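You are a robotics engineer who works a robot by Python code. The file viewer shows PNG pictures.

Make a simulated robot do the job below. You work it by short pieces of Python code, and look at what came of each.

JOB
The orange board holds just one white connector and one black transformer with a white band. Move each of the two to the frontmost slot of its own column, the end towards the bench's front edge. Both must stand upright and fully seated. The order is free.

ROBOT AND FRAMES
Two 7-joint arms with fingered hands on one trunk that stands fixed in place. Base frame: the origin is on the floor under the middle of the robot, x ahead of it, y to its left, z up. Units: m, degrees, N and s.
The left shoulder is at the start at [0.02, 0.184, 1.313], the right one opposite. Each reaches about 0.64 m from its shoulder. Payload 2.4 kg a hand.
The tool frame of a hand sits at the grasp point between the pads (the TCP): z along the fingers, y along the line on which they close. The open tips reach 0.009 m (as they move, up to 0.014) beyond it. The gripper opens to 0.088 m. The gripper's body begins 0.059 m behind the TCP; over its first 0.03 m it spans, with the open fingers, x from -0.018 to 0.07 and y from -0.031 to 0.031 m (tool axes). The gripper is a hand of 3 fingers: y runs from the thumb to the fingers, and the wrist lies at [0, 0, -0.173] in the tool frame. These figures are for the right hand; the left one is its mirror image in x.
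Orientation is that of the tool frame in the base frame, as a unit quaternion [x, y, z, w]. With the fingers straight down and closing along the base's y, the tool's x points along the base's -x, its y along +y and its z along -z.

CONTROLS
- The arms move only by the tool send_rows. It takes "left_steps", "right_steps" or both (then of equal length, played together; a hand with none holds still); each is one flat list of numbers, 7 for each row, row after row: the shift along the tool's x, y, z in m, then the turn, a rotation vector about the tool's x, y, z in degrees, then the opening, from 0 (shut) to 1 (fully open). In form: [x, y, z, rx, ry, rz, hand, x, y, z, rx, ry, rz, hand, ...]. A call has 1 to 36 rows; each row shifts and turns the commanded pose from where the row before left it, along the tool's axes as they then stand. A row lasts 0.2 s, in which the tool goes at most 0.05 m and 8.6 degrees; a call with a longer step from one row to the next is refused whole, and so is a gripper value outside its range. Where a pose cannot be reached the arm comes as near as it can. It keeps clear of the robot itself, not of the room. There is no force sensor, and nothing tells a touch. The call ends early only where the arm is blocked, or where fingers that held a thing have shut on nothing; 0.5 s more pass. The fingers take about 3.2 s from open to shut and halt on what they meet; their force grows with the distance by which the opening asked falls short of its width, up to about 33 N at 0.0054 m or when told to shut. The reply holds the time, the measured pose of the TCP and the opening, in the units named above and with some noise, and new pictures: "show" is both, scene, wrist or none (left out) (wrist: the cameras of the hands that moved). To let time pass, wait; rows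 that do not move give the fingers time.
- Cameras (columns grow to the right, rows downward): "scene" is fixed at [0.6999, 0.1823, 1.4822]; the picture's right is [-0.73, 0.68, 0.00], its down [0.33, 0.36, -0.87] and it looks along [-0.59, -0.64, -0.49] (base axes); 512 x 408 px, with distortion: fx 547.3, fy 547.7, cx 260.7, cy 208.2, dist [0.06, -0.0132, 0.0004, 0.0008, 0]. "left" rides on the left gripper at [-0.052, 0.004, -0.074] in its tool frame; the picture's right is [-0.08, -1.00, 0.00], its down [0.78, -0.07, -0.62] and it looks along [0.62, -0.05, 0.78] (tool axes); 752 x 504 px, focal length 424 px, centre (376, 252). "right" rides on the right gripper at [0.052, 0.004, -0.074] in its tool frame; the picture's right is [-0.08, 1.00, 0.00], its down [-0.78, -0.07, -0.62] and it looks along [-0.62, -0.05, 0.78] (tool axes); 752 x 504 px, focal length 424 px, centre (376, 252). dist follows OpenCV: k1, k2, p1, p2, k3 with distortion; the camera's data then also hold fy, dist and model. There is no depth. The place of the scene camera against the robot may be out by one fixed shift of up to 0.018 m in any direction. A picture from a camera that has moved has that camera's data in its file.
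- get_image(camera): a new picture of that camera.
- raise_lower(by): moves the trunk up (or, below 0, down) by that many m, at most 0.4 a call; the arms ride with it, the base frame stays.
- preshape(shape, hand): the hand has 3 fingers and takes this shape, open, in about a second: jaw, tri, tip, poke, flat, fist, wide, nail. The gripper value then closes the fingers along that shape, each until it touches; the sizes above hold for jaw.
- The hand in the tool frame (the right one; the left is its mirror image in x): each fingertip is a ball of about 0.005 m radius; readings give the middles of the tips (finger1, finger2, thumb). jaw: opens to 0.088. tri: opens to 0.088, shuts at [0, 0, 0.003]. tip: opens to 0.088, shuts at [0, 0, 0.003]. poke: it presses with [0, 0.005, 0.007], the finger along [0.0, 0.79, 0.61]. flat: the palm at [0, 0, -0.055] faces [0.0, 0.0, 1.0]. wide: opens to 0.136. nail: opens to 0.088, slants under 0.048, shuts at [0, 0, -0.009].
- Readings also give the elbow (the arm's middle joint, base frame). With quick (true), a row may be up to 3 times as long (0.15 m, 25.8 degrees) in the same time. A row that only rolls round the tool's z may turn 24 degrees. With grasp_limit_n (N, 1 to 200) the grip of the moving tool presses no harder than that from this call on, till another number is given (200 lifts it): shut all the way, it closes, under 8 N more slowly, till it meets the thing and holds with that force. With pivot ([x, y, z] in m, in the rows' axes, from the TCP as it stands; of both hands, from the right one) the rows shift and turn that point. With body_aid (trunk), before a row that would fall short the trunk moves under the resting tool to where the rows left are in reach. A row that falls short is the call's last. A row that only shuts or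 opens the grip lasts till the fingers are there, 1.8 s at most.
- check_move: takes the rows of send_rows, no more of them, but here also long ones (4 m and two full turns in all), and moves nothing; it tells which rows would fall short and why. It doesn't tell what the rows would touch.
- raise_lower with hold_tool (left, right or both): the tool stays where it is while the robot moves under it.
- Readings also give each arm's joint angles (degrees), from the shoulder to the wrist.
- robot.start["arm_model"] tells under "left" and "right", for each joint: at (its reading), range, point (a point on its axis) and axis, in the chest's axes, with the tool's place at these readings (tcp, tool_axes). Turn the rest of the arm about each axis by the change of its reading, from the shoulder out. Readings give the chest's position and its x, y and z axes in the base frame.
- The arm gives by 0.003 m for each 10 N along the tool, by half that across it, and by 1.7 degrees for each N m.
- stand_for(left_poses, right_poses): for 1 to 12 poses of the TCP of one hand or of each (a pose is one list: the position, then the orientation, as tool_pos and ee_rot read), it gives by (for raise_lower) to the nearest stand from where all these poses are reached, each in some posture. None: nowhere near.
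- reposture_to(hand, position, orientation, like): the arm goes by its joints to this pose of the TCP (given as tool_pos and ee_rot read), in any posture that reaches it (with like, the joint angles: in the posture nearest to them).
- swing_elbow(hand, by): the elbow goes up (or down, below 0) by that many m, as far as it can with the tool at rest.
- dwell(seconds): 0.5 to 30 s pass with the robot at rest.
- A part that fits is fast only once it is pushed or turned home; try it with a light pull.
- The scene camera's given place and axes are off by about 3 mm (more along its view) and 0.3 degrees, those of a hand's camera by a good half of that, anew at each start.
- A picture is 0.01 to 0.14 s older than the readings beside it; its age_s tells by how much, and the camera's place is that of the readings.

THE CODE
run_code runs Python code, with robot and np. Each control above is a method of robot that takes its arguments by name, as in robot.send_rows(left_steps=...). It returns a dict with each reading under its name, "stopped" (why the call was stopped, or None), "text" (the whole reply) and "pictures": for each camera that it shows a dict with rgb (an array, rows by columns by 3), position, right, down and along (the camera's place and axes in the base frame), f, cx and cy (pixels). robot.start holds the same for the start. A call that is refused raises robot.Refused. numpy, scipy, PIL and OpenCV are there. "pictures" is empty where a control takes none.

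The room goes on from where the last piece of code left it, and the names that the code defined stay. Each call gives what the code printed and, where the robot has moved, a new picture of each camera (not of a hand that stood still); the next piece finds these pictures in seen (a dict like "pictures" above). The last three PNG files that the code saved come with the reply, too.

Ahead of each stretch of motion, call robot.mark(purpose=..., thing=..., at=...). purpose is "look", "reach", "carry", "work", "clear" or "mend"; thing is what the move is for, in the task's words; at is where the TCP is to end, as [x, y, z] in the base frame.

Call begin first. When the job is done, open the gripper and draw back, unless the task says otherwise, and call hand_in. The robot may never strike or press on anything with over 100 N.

Request:
begin()

```text
The code runs in /workdir/runs/start0.
t: 0.0
left_tool_pos: [0.2227, -0.0405, 1.1259]
left_ee_rot: [0.0, 1.0, -0.001, 0.0]
left_grip_width: 0.0877
left_shape: jaw
left_fingertips: [[-0.0079, 0.0488, 0.0025], [0.0079, 0.0499, 0.003], [-0.0004, -0.0503, 0.0034]]
left_joint angles: [106.9, 1.8, 72.7, 111.7, 100.4, 68.7, 15.3]
left_elbow: [0.2529, 0.1646, 1.3755]
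right_tool_pos: [0.2056, -0.2955, 1.1687]
right_ee_rot: [0.0, 1.0, 0.001, 0.001]
right_grip_width: 0.0881
right_shape: jaw
right_fingertips: [[0.0086, 0.0491, 0.0041], [-0.0087, 0.0485, 0.0038], [-0.0005, -0.0499, 0.0031]]
right_joint angles: [169.5, 19.5, -25.5, 137.0, -28.1, -27.6, -94.1]
right_elbow: [0.0845, -0.275, 1.5256]
trunk travel left (down, up): [-0.526, 0.304]
chest position: [0.0004, 0.0006, 1.3125]
chest axes: [[1.0, 0.0, -0.0002], [0.0, 1.0, 0.0001], [0.0002, -0.0001, 1.0]]
at 0 s; pictures: scene, right, left
```

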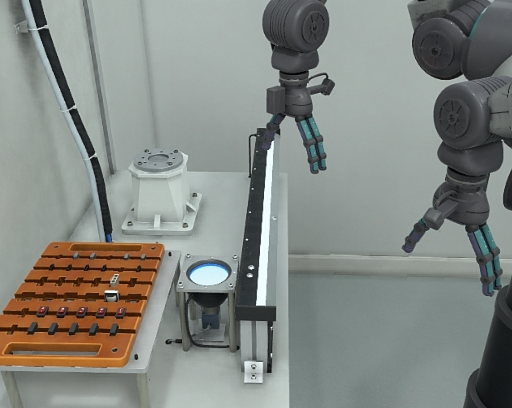

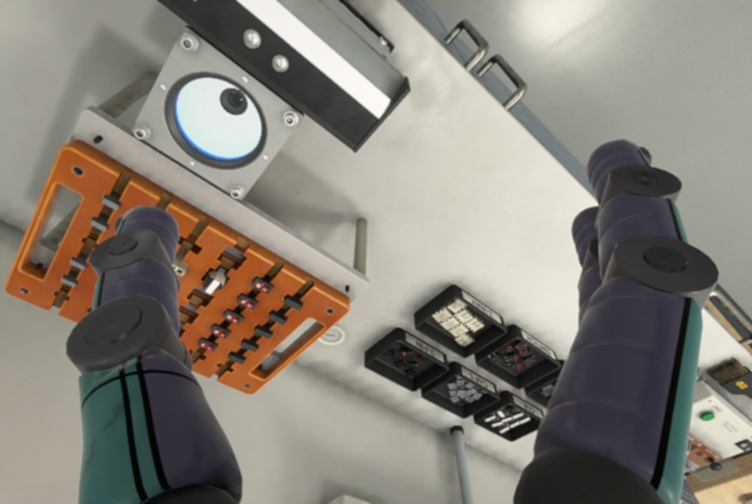

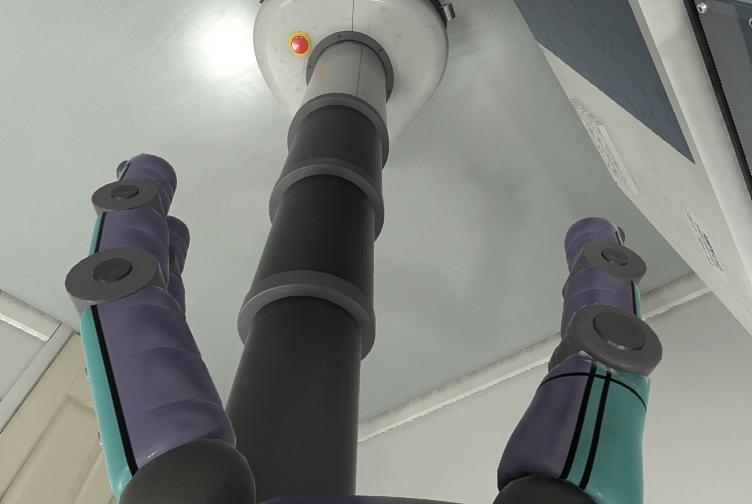

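```python
import cv2, json
from PIL import Image
S=robot.start
print(S.keys())
for k,p in S['pictures'].items():
    print(k,{a:(b if a!='rgb' else b.shape) for a,b in p.items()})
print(S['arm_model'])
def crop(p,box,s,name):
    im=Image.fromarray(p['rgb'] if isinstance(p,dict) else p).crop(box)
    im=im.resize((im.width*s,im.height*s),Image.BICUBIC); im.save(name)
crop(S['pictures']['scene'],(0,220,200,390),6,'a.png')
crop(S['pictures']['right'],(0,100,380,410),3,'b.png')
```

```text
dict_keys(['stopped', 'text', 't', 'left_tool_pos', 'left_ee_rot', 'left_grip_width', 'left_shape', 'left_fingertips', 'left_joint angles', 'left_elbow', 'right_tool_pos', 'right_ee_rot', 'right_grip_width', 'right_shape', 'right_fingertips', 'right_joint angles', 'right_elbow', 'trunk travel left (down, up)', 'chest position', 'chest axes', 'pictures', 'arm_model'])
scene {'position': array([0.6999, 0.1823, 1.4822]), 'right': array([-0.7343,  0.6788,  0.    ]), 'down': array([ 0.3305,  0.3575, -0.8735]), 'along': array([-0.5929, -0.6414, -0.4869]), 'f': 547.3, 'cx': 260.7, 'cy': 208.2, 'fy': 547.7, 'dist': array([ 0.06  , -0.0132,  0.0004,  0.0008,  0.    ]), 'model': 'radial', 'age_s': 0.094, 'rgb': (408, 512, 3)}
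right {'position': array([ 0.1538, -0.292 ,  1.2417]), 'right': array([8.500e-02, 9.964e-01, 4.000e-04]), 'down': array([ 0.7813, -0.0669,  0.6206]), 'along': array([ 0.6184, -0.0525, -0.7841]), 'f': 424.0, 'cx': 376.0, 'cy': 252.0, 'age_s': 0.101, 'rgb': (504, 752, 3)}
left {'position': array([ 0.2734, -0.0348,  1.201 ]), 'right': array([ 8.570e-02, -9.963e-01,  7.000e-04]), 'down': array([-0.7816, -0.0668,  0.6203]), 'along': array([-0.6179, -0.0537, -0.7844]), 'f': 424.0, 'cx': 376.0, 'cy': 252.0, 'age_s': 0.099, 'rgb': (504, 752, 3)}
{'left': {'at': [106.92, 1.81, 72.71, 111.69, 100.42, 68.69, 15.32], 'range': [[-66.0, 170.0], [-23.0, 147.0], [-147.0, 147.0], [2.0, 144.0], [-164.0, 164.0], [-115.0, 115.0], [-172.0, 172.0]], 'point': [[0.0197, 0.1233, 0.0002], [0.0197, 0.1845, 0.0002], [0.0883, 0.1867, 0.0211], [0.2515, 0.167, 0.0626], [0.2585, 0.0951, 0.0414], [0.2215, -0.0398, -0.0132], [0.2215, -0.0398, -0.0682]], 'axis': [[0.0, -1.0, 0.0001], [-0.2912, 0.0001, 0.9566], [-0.9562, -0.0316, -0.2911], [0.2691, 0.297, -0.9162], [0.2461, 0.8985, 0.3635], [0.9645, -0.2642, 0.0002], [-0.0002, 0.0, 1.0]], 'slides': [False, False, False, False, False, False, False], 'tcp': [0.2216, -0.0398, -0.1863], 'tool_axes': [[-1.0, -0.0001, -0.0002], [-0.0001, 1.0, 0.0], [0.0002, 0.0, -1.0]]}, 'right': {'at': [169.5, 19.52, -25.54, 137.0, -28.06, -27.56, -94.08], 'range': [[-66.0, 170.0], [-23.0, 147.0], [-147.0, 147.0], [2.0, 144.0], [-164.0, 164.0], [-115.0, 115.0], [-172.0, 172.0]], 'point': [[0.0197, -0.123, 0.0002], [0.0197, -0.1842, 0.0003], [0.032, -0.2082, 0.0668], [0.0833, -0.2747, 0.2139], [0.1355, -0.2908, 0.162], [0.2048, -0.2958, 0.0289], [0.2048, -0.2958, -0.0261]], 'axis': [[0.0, -1.0, 0.0001], [0.9833, 0.0, -0.182], [0.1715, -0.3341, 0.9268], [0.4789, 0.8504, 0.2179],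 [0.4618, -0.0329, -0.8864], [-0.0713, -0.9975, -0.0001], [0.0003, 0.0001, -1.0]], 'slides': [False, False, False, False, False, False, False], 'tcp': [0.2049, -0.2957, -0.1442], 'tool_axes': [[-1.0, 0.0001, -0.0003], [0.0001, 1.0, 0.0001], [0.0003, 0.0001, -1.0]]}}
at 0 s; pictures: a.png, b.png
```

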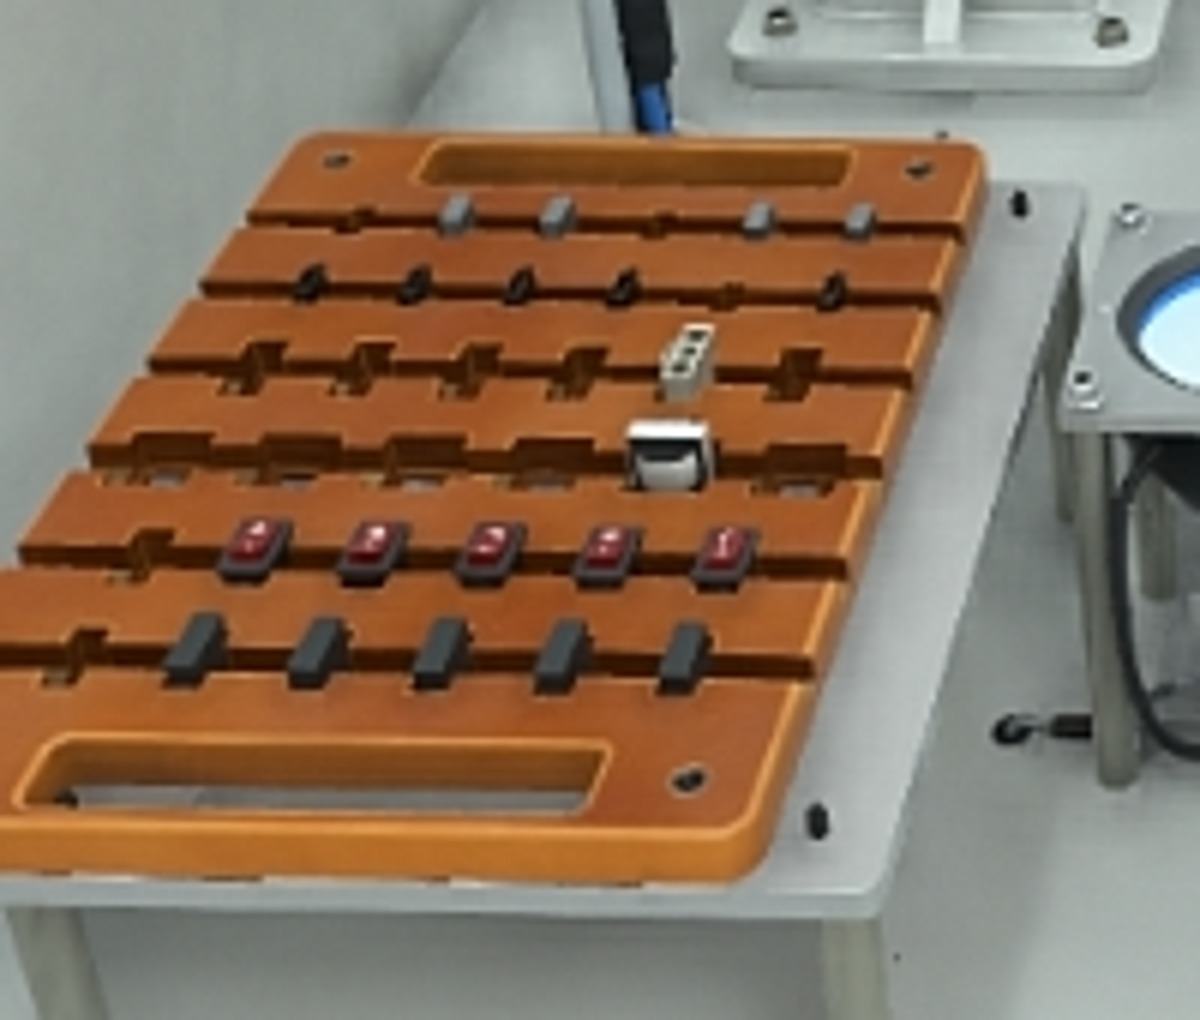

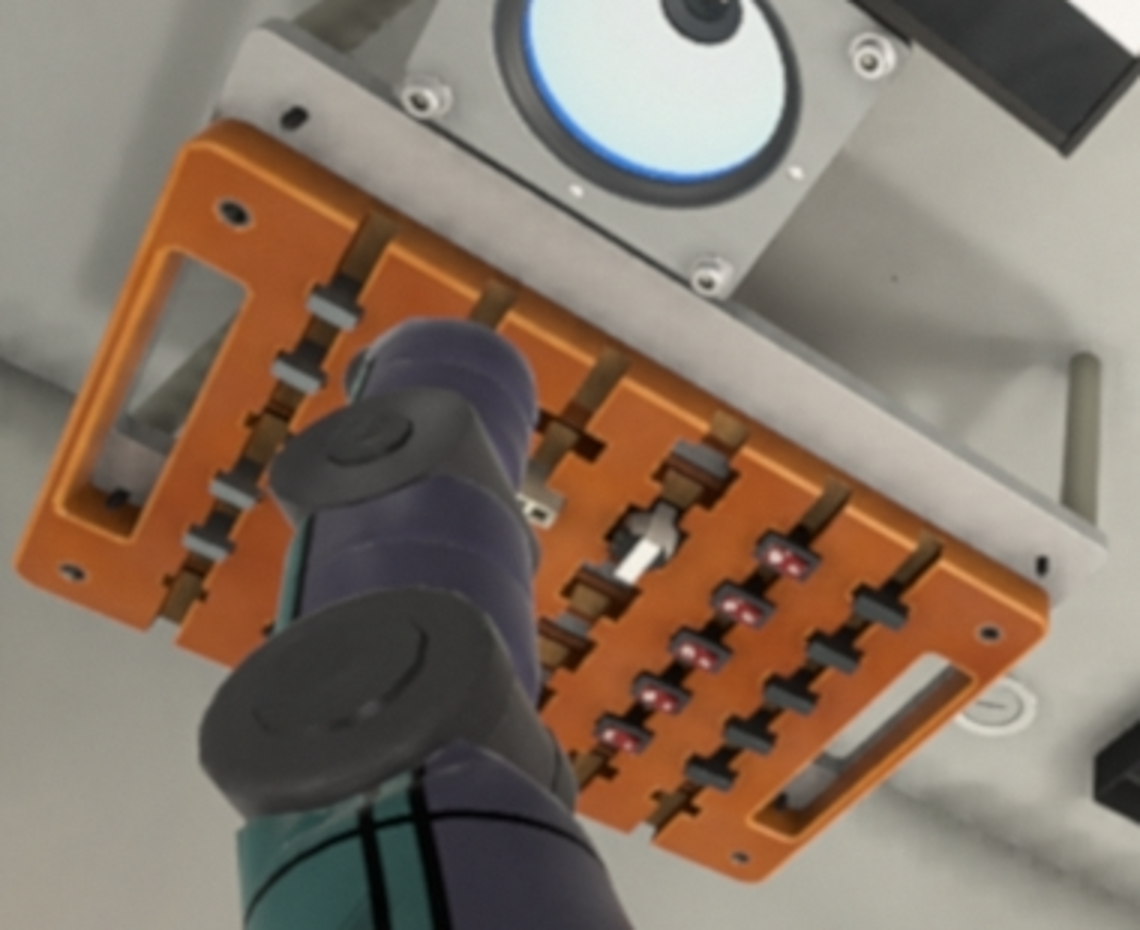

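```python
from scipy.spatial.transform import Rotation as Rot
def ray(p,uv):
    u,v=uv
    if 'dist' in p:
        K=np.array([[p['f'],0,p['cx']],[0,p.get('fy',p['f']),p['cy']],[0,0,1]])
        x,y=cv2.undistortPoints(np.array([[[u,v]]],float),K,np.array(p['dist']))[0,0]
    else: x,y=(u-p['cx'])/p['f'],(v-p['cy'])/p['f']
    d=x*np.array(p['right'])+y*np.array(p['down'])+np.array(p['along'])
    return np.array(p['position']),d/np.linalg.norm(d)
def proj(p,X):
    X=np.atleast_2d(X)-p['position']
    c=np.stack([X@p['right'],X@p['down'],X@p['along']],1)
    K=np.array([[p['f'],0,p['cx']],[0,p.get('fy',p['f']),p['cy']],[0,0,1]])
    return cv2.projectPoints(c,np.zeros(3),np.zeros(3),K,np.array(p.get('dist',np.zeros(5))))[0][:,0]
def tri(obs):
    A=np.zeros((3,3));b=np.zeros(3);R=[]
    for p,uv in obs:
        o,d=ray(p,uv);M=np.eye(3)-np.outer(d,d);A+=M;b+=M@o;R.append((o,M))
    X=np.linalg.solve(A,b)
    return X,[round(float(np.linalg.norm(M@(X-o))),4) for o,M in R]
def onz(p,uv,z):
    o,d=ray(p,uv);return o+d*(z-o[2])/d[2]
np.set_printoptions(precision=4,suppress=True)
sc=S['pictures']['scene'];r0=S['pictures']['right']
fs=lambda u,v:(u/6-.5,220+v/6-.5); fr=lambda u,v:(u/3-.5,100+v/3-.5)
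for n,a,b in [('A',(337,160),(72,572)),('B',(918,169),(233,212)),('C',(688,779),(989,633)),('pin1',(1019,203),(293,118)),('pin2',(817,822),(1042,566)),('trafo',(668,428),(638,562)),('sw1',(727,545),(786,560)),('sw5',(257,537),(622,737)),('bolt1',(1130,213),(424,100)),('bolt2',(1082,380),(707,279)),('conn',(680,366),(538,512))]:
    print(n,*tri([(sc,fs(*a)),(r0,fr(*b))]))
```

```text
A [ 0.4098 -0.6611  0.9453] [0.0053, 0.0053]
B [ 0.2889 -0.5384  0.9483] [0.0046, 0.0046]
C [ 0.4621 -0.3677  0.9439] [0.0028, 0.0028]
pin1 [ 0.2692 -0.517   0.9385] [0.0042, 0.0042]
pin2 [ 0.4427 -0.3473  0.9328] [0.0022, 0.0022]
trafo [ 0.4089 -0.4677  0.9577] [0.0038, 0.0038]
sw1 [ 0.4177 -0.4249  0.951 ] [0.0035, 0.0035]
sw5 [ 0.4999 -0.5069  0.9494] [0.0046, 0.0046]
bolt1 [ 0.2613 -0.4715  0.9545] [0.0036, 0.0036]
bolt2 [ 0.3154 -0.4191  0.9527] [0.0032, 0.0032]
conn [ 0.3907 -0.4945  0.953 ] [0.0043, 0.0043]
at 0 s; pictures: none, as the robot has not moved
```

```python
r=robot.get_image(camera='scene');print(r['text']);print(r.keys())
def avg(cam,n=6):
    rs=[robot.get_image(camera=cam) for i in range(n)]
    ps=[r['pictures'][cam] for r in rs]
    p=dict(ps[0]);p['rgb']=np.mean([q['rgb'] for q in ps],0).round().astype(np.uint8)
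    for k in['position','right','down','along']:p[k]=np.mean([q[k] for q in ps],0)
    p['sd']=np.std([q['position'] for q in ps],0)
    if 'right_tool_pos' in rs[0]:
        p['tcp']=np.mean([r['right_tool_pos'] for r in rs],0);p['R']=Rot.from_quat([r['right_ee_rot'] for r in rs]).mean()
        p['tips']=np.mean([r['right_fingertips'] for r in rs],0);p['w']=np.mean([r['right_grip_width'] for r in rs])
    return p
sc=avg('scene',10);r0=avg('right',8)
print({k:v for k,v in r0.items() if k!='rgb'})
crop(sc,(80,262,155,322),14,'a.png')
crop(r0,(160,225,280,315),9,'b.png')
```

```text
taken
dict_keys(['stopped', 'text', 'taken', 'pictures'])
{'position': array([ 0.1538, -0.292 ,  1.2417]), 'right': array([0.085 , 0.9964, 0.0004]), 'down': array([ 0.7813, -0.0669,  0.6206]), 'along': array([ 0.6184, -0.0525, -0.7841]), 'f': 424.0, 'cx': 376.0, 'cy': 252.0, 'age_s': 0.101, 'sd': array([0., 0., 0.])}
at 0 s; pictures: a.png, b.png
```

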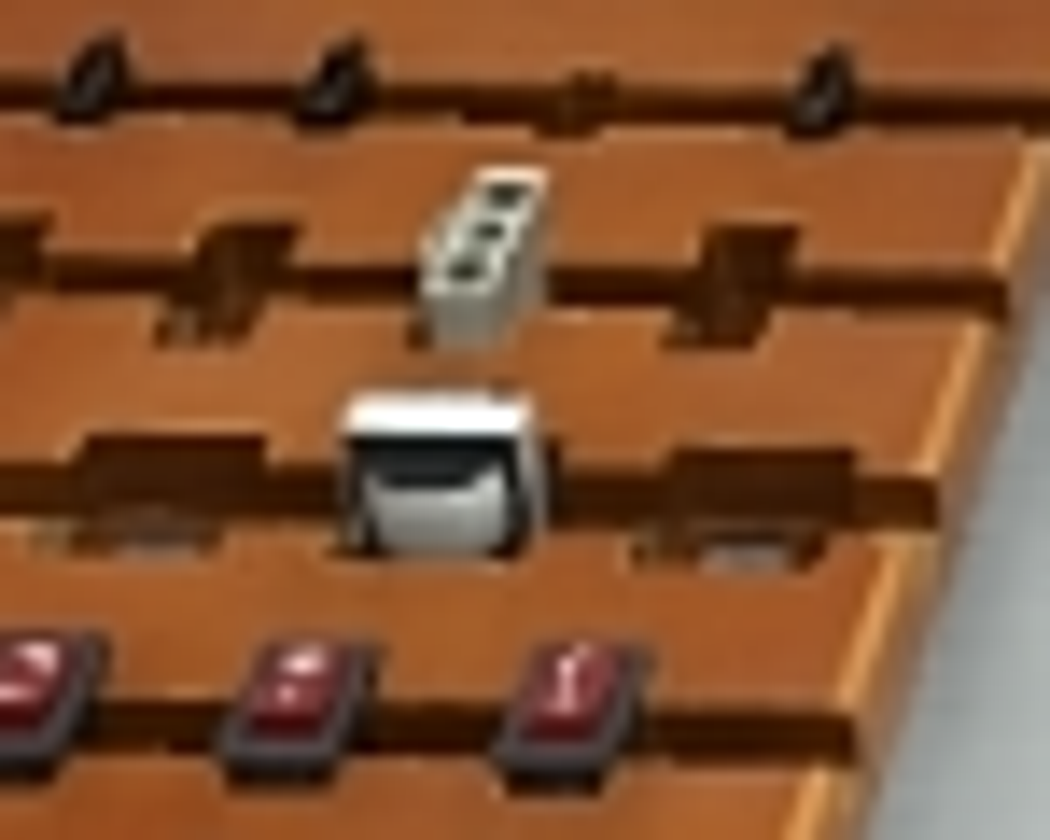

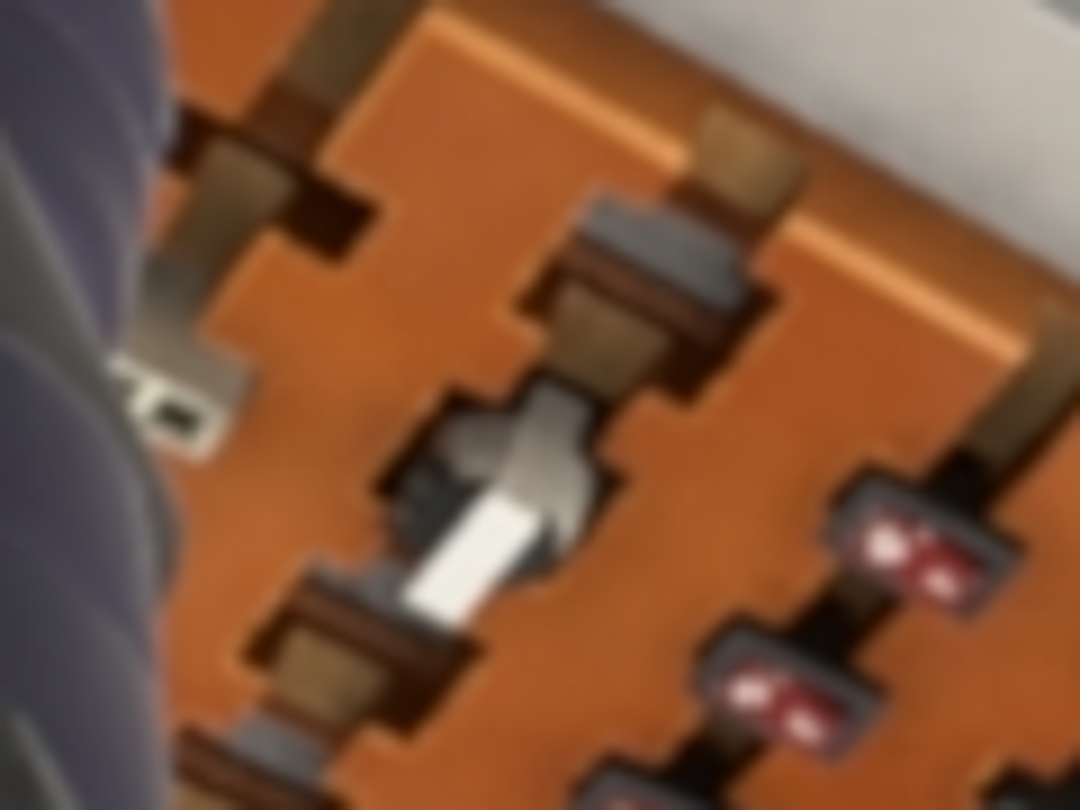

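```python
def Rdown(yaw): return Rot.from_euler('z',yaw,degrees=True)*Rot.from_quat([0,1,0,0])
cmd={'p':np.array([0.2053,-0.2953,1.1685]),'R':Rdown(0),'g':1.0}
def mkrows(poses,c=None):
    c=c or cmd
    p,R=c['p'],c['R'];rows=[]
    for P,Q,g in poses:
        rows+=list(R.inv().apply(P-p))+list((R.inv()*Q).as_rotvec(degrees=True))+[g]
        p,R=P,Q
    return [float(x) for x in rows]
def line(P,Q=None,g=None,n=6,frm=None,ease=True):
    p,R,g0=frm if frm else (cmd['p'],cmd['R'],cmd['g'])
    Q=R if Q is None else Q; g=g0 if g is None else g;P=np.array(P,float)
    rv=(R.inv()*Q).as_rotvec();out=[]
    for i in range(1,n+1):
        t=i/n;s=0.5*t+0.5*(3*t*t-2*t**3) if ease else t
        out.append((p+(P-p)*s,R*Rot.from_rotvec(rv*s),g0+(g-g0)*t))
    return out
log=[]
def go(poses,show='both',**k):
    r=robot.send_rows(right_steps=mkrows(poses),show=show,**k)
    cmd['p'],cmd['R'],cmd['g']=poses[-1]
    r['cmd']=dict(cmd);log.append(r)
    m=np.array(r['right_tool_pos']);Q=Rot.from_quat(r['right_ee_rot'])
    print(len(log)-1,'stopped',r['stopped'],'t',r['t'],'pos',m,'err mm',(m-cmd['p'])*1e3,'rot err',(Q*cmd['R'].inv()).as_rotvec(degrees=True),'w',r['right_grip_width'],r['right_fingertips'],r['right_joint angles'],r['right_elbow'],r['chest position'])
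    return r
for z in(0.935,0.945,0.955):
    A,B,C,D=[onz(r0,fr(*b),z) for b in[(72,572),(233,212),(989,633),(740,857)]]
    A2,B2,C2=[onz(sc,fs(*b),z) for b in[(337,160),(918,169),(688,779)]]
    ang=lambda v:np.degrees(np.arctan2(v[1],v[0]))
    print(z,A,B,C,D,ang(C-B),ang(D-A),ang(A-B),ang(D-C),np.linalg.norm(C-B),np.linalg.norm(A-B),'|',ang(C2-B2),ang(A2-B2),np.linalg.norm(C2-B2),np.linalg.norm(A2-B2),B2)
print(robot.check_move(right_steps=mkrows([(np.array([0.385,-0.50,1.02]),Rdown(45),.6),(np.array([0.385,-0.50,0.95]),Rdown(45),.6),(np.array([0.41,-0.47,0.95]),Rdown(45),.6)]))['text'])
```

```text
0.935 [ 0.414  -0.6654  0.935 ] [ 0.2921 -0.5436  0.935 ] [ 0.4685 -0.3674  0.935 ] [ 0.5898 -0.489   0.935 ] 44.964144151149526 45.07820161107531 -44.9583343854219 -45.08248403510736 0.249360567532744 0.17224712557430508 | 45.37896252467856 -44.616005988924236 0.25775325849126973 0.17574522547974125 [ 0.2775 -0.5639  0.935 ]
0.945 [ 0.4055 -0.6532  0.945 ] [ 0.2876 -0.5354  0.945 ] [ 0.4583 -0.365   0.945 ] [ 0.5756 -0.4826  0.945 ] 44.96414415114953 45.078201611075286 -44.958334385421885 -45.08248403510735 0.24123012842179709 0.16663098192988696 | 45.378962524678585 -44.616005988924215 0.25304285537556687 0.1725335071778454 [ 0.2852 -0.5503  0.945 ]
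0.955 [ 0.397 -0.641  0.955] [ 0.2831 -0.5272  0.955 ] [ 0.448  -0.3625  0.955 ] [ 0.5614 -0.4762  0.955 ] 44.96414415114953 45.07820161107531 -44.958334385421914 -45.08248403510733 0.23309968931085007 0.16101483828546886 | 45.37896252467861 -44.616005988924215 0.24833245225986394 0.16932178887594954 [ 0.293  -0.5367  0.955 ]
right hand would fall short: row 1, 2, 3 (row 1: the arm is stretched; short by 0.038 m and 5.0 degrees; no clear posture reaches the last pose from here; with body_aid the robot looks for a place from which the rows are in reach)
right fingertips at the last pose, as now bent (base frame): [[0.37, -0.442, 0.946], [0.381, -0.43, 0.946], [0.445, -0.506, 0.947]]
at 0 s; pictures: scene
```

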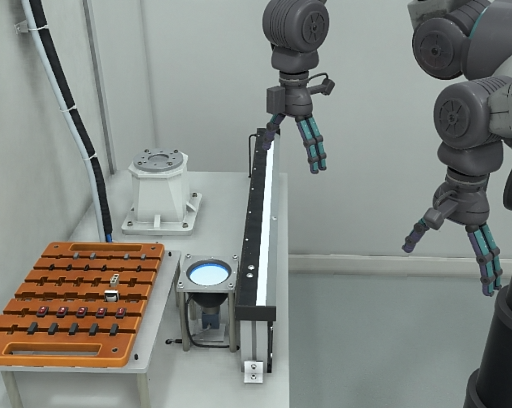

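```python
sc2=dict(sc);sc2['position']=sc['position']+np.array([0.004,0.001,-0.014])
for n,a,b in [('conv1',(236,306),(355,150)),('conv2',(276,306),(409,79)),('screw1',(250,275),(280,63)),('screw2',(251,268),(252,38)),('ring',(208,272),(214,118)),('trafo',fs(668,428),fr(638,562)),('conn',fs(680,366),fr(538,512)),('B',fs(918,169),fr(233,212))]:
    print(n,*tri([(sc2,a),(r0,b)]))
U=np.array([1,-1,0])/2**.5; V=np.array([1,1,0])/2**.5; Z=np.array([0,0,1.])
def Rl(yaw,lean): return Rot.from_rotvec(-V*np.radians(lean))*Rdown(yaw)
print(Rl(-45,18).as_matrix())
for yaw in(-45,45):
  for lean in(8,12,16,20):
    q=list(Rl(yaw,lean).as_quat())
    print(yaw,lean,robot.stand_for(right_poses=[[0.392,-0.505,0.94]+q,[0.392,-0.505,0.97]+q,[0.417,-0.473,0.94]+q,[0.372,-0.485,0.94]+q])['text'])
print(robot.check_move(right_steps=mkrows(line([0.31,-0.46,1.185],Rl(0,8),1,n=7)))['text'])
```

```text
conv1 [ 0.2914 -0.319   0.9388] [0.001, 0.001]
conv2 [ 0.2447 -0.2776  0.9368] [0.0013, 0.0013]
screw1 [ 0.2247 -0.3619  0.9397] [0.0009, 0.0009]
screw2 [ 0.2086 -0.3773  0.9377] [0.0007, 0.0007]
ring [ 0.2618 -0.4234  0.9305] [0.0007, 0.0007]
trafo [ 0.4143 -0.4694  0.947 ] [0.0006, 0.0006]
conn [ 0.3959 -0.4969  0.9419] [0.0003, 0.0003]
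B [ 0.2922 -0.5439  0.9348] [0.0001, 0.0001]
[[-0.6725  0.7071  0.2185]
 [ 0.6725  0.7071 -0.2185]
 [-0.309   0.     -0.9511]]
-45 8 by: None
-45 12 by: None
-45 16 by: None
-45 20 by: -0.2
45 8 by: None
45 12 by: None
45 16 by: None
45 20 by: -0.2
every row is in reach
right fingertips at the last pose, as now bent (base frame): [[0.303, -0.412, 1.176], [0.318, -0.412, 1.177], [0.31, -0.511, 1.187]]
at 0 s; pictures: scene
```

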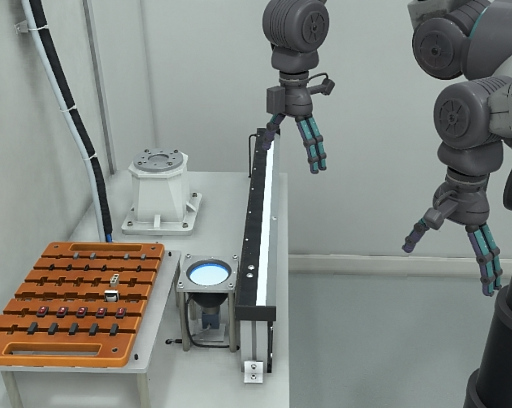

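```python
sh=np.array([0.02,-0.1836,1.3125]);dr=np.array([np.cos(np.radians(-41)),np.sin(np.radians(-41)),0])
for yaw in(-45,45):
  for d in(0.43,0.44,0.445,0.45,0.455,0.46):
    print(yaw,d,robot.check_move(right_steps=mkrows([(sh+dr*d-Z*0.173,Rdown(yaw),1)]))['text'].split('\n')[0])
for lean in(15,16,17,18,19):
    q=list(Rl(-45,lean).as_quat())
    print(lean,robot.stand_for(right_poses=[[0.391,-0.502,0.94]+q])['text'])
crop(r0,(40,120,752,504),2,'a.png')
crop(sc,(240,60,512,310),4,'b.png')
crop(S['pictures']['left'],(40,120,752,504),2,'c.png')
```

```text
-45 0.43 every row is in reach
-45 0.44 every row is in reach
-45 0.445 every row is in reach
-45 0.45 every row is in reach
-45 0.455 every row is in reach
-45 0.46 every row is in reach
45 0.43 every row is in reach
45 0.44 every row is in reach
45 0.445 every row is in reach
45 0.45 every row is in reach
45 0.455 every row is in reach
45 0.46 every row is in reach
15 by: None
16 by: None
17 by: -0.2
18 by: -0.2
19 by: -0.2
at 0 s; pictures: scene, a.png, b.png, c.png
```

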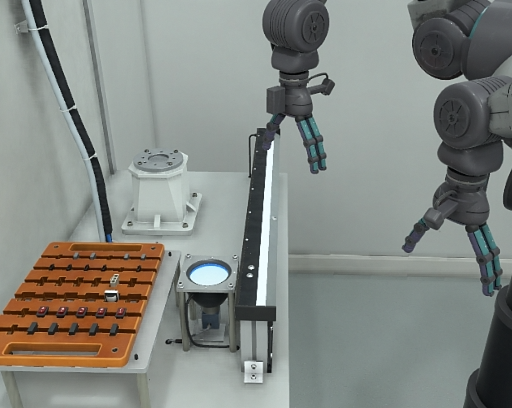

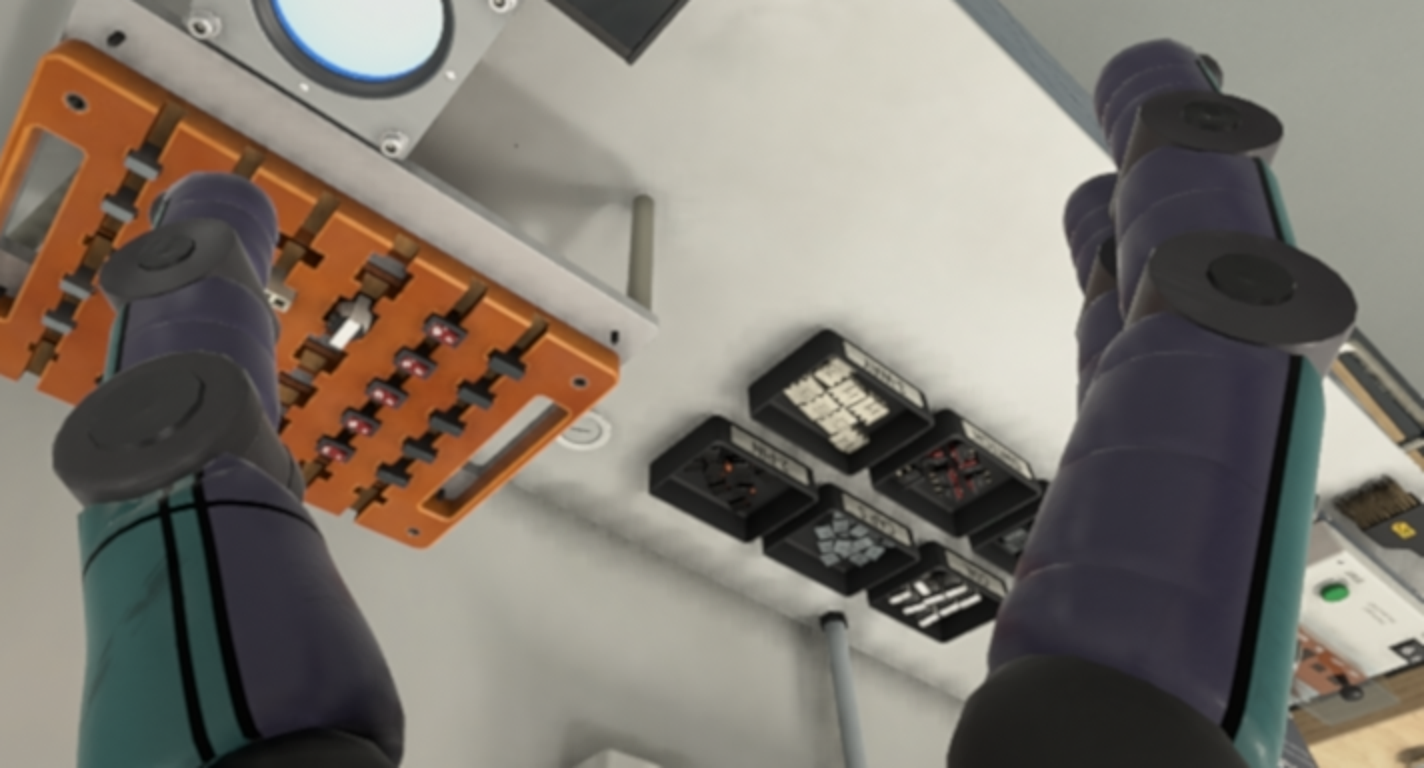

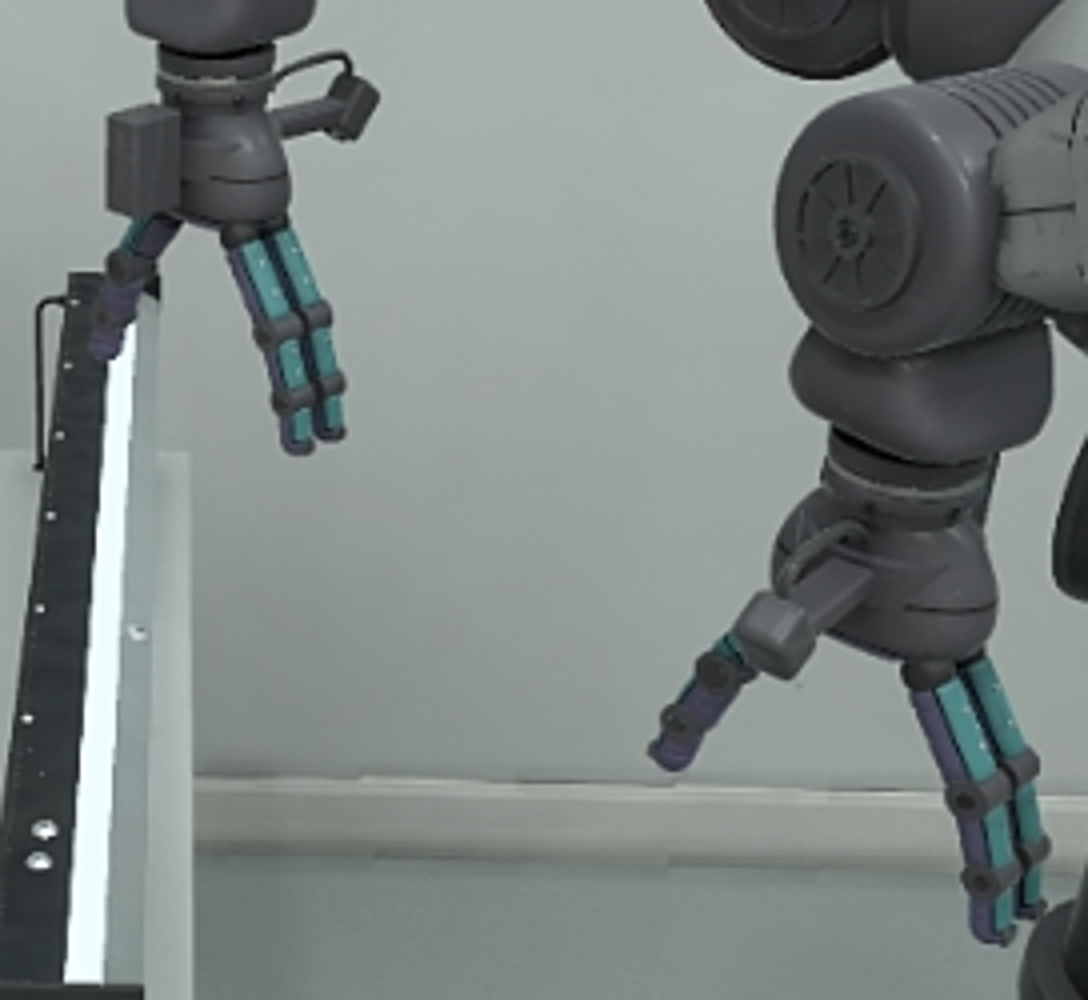

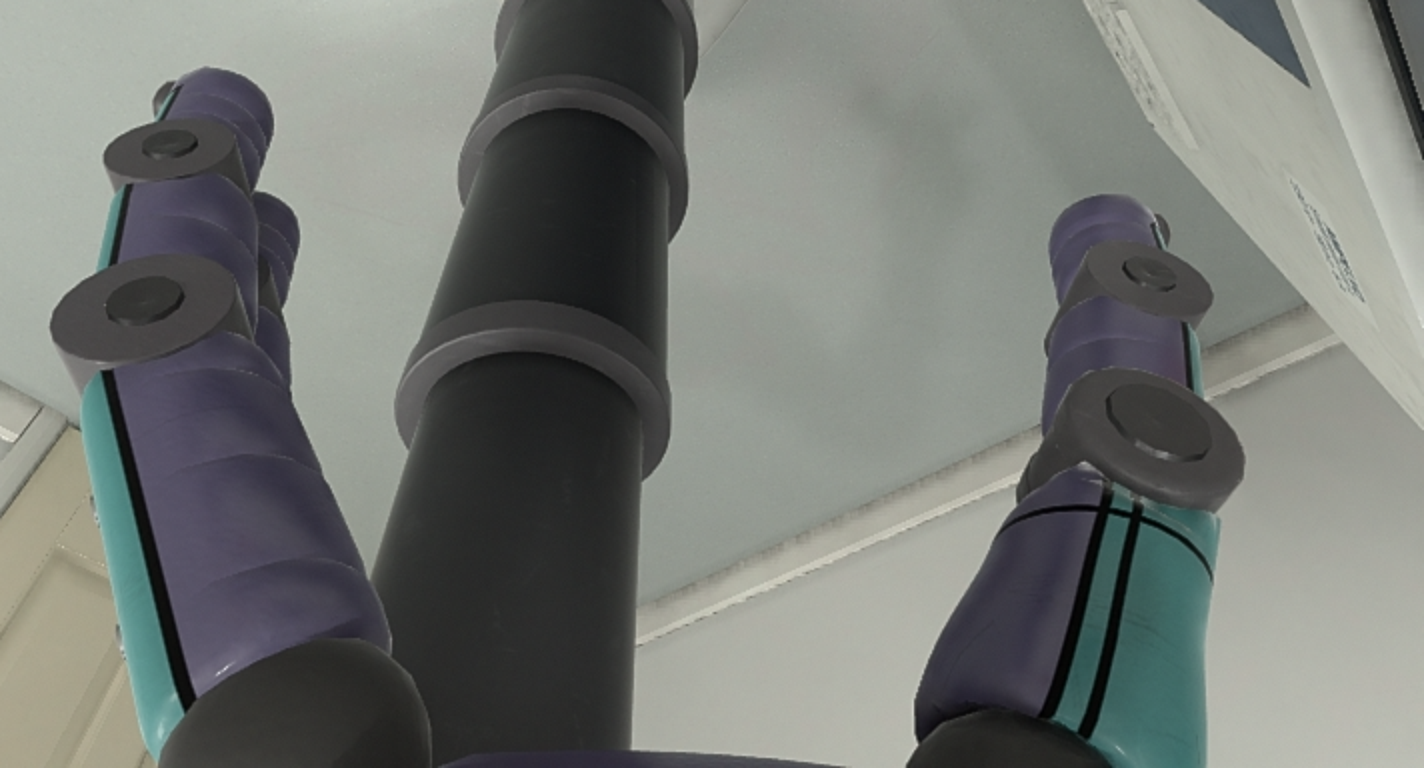

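```python
robot.mark(purpose='reach',thing='white connector',at=[0.391,-0.502,0.945])
r=go(line([0.335,-0.47,1.195],Rl(0,10),0.8,n=8))
p1=r['pictures']['right'];s1=r['pictures']['scene']
r=robot.raise_lower(by=-0.19);print(r['text'])
cmd['p']=cmd['p']-Z*0.19
rl=r
p2=robot.get_image(camera='right')['pictures']['right']
```

```text
0 stopped None t 2.1 pos [ 0.3375 -0.47    1.1953] err mm [2.5 0.  0.3] rot err [0.1775 0.1917 0.1142] w 0.0708 [[0.0081, 0.0397, 0.0033], [-0.0081, 0.0395, 0.0042], [0.0, -0.0413, 0.0034]] [147.4, 41.2, -16.5, 73.1, -29.0, -53.2, -114.5] [0.1344, -0.3479, 1.4475] [0.0004, 0.0004, 1.3125]
t: 5.0
left_tool_pos: [0.223, -0.0404, 0.9368]
left_ee_rot: [0.0, 1.0, -0.001, 0.0]
left_grip_width: 0.0877
left_shape: jaw
left_fingertips: [[-0.0079, 0.0488, 0.0025], [0.0079, 0.0499, 0.003], [-0.0004, -0.0503, 0.0034]]
left_joint angles: [106.9, 1.8, 72.6, 111.6, 100.4, 68.7, 15.2]
left_elbow: [0.2529, 0.169, 1.1854]
right_tool_pos: [0.3364, -0.4707, 1.0073]
right_ee_rot: [-0.001, 0.996, -0.061, 0.06]
right_grip_width: 0.0708
right_shape: jaw
right_fingertips: [[0.0081, 0.0397, 0.0033], [-0.0081, 0.0395, 0.0042], [0.0, -0.0413, 0.0034]]
right_joint angles: [147.6, 41.1, -16.6, 73.3, -29.0, -53.2, -114.4]
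right_elbow: [0.133, -0.3469, 1.2578]
trunk travel left (down, up): [-0.336, 0.494]
chest position: [-0.0004, 0.0005, 1.1239]
chest axes: [[1.0, 0.0, -0.0003], [0.0, 1.0, 0.0002], [0.0003, -0.0002, 1.0]]
at 5 s; pictures: scene, right, left
```

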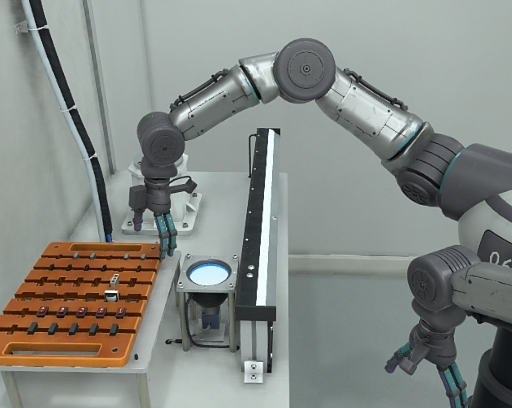

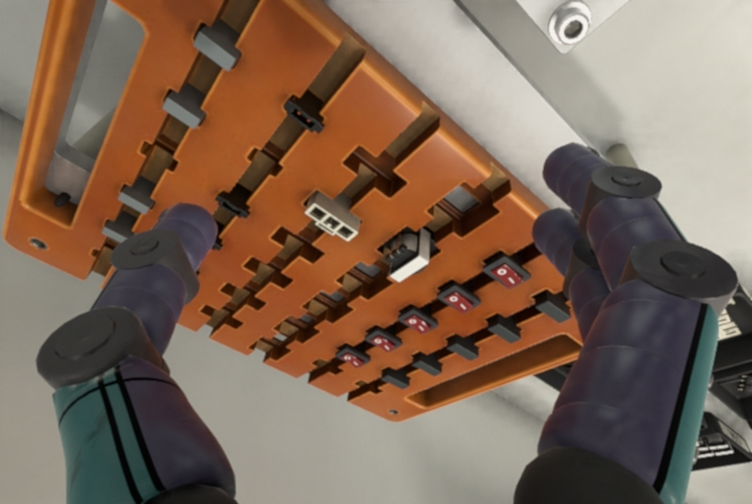

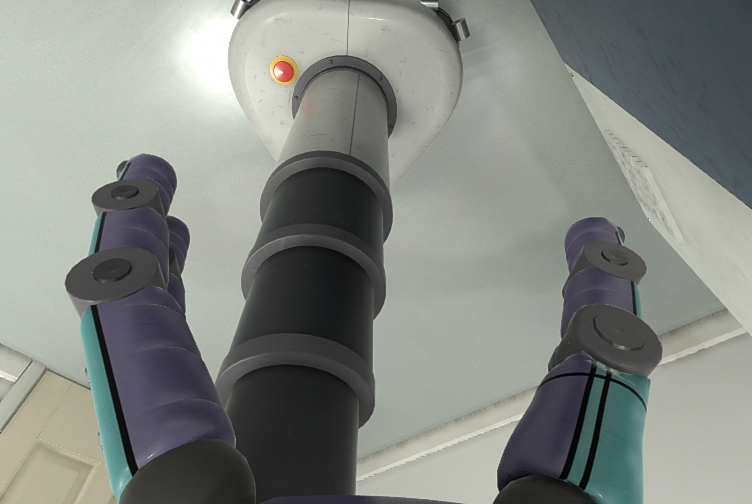

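```python
crop(p2,(280,125,420,255),8,'a.png')
crop(p2,(365,160,515,295),8,'b.png')
crop(p1,(0,0,752,504),2,'c.png')
print({k:v for k,v in p2.items() if k!='rgb'});print({k:v for k,v in seen['right'].items() if k!='rgb'});print({k:v for k,v in p1.items() if k!='rgb'})
```

```text
{'position': array([ 0.275 , -0.4573,  1.0723]), 'right': array([ 0.091 ,  0.9897, -0.1109]), 'down': array([0.6982, 0.0161, 0.7157]), 'along': array([ 0.71  , -0.1425, -0.6895]), 'f': 424.0, 'cx': 376.0, 'cy': 252.0, 'age_s': 0.091}
{'position': array([ 0.275 , -0.4573,  1.0723]), 'right': array([ 0.091 ,  0.9897, -0.1109]), 'down': array([0.6982, 0.0161, 0.7157]), 'along': array([ 0.71  , -0.1425, -0.6895]), 'f': 424.0, 'cx': 376.0, 'cy': 252.0, 'age_s': 0.091}
{'position': array([ 0.2756, -0.4564,  1.2609]), 'right': array([ 0.0919,  0.9897, -0.1103]), 'down': array([0.6996, 0.0146, 0.7144]), 'along': array([ 0.7086, -0.1429, -0.6911]), 'f': 424.0, 'cx': 376.0, 'cy': 252.0, 'age_s': 0.108}
at 5 s; pictures: a.png, b.png, c.png
```

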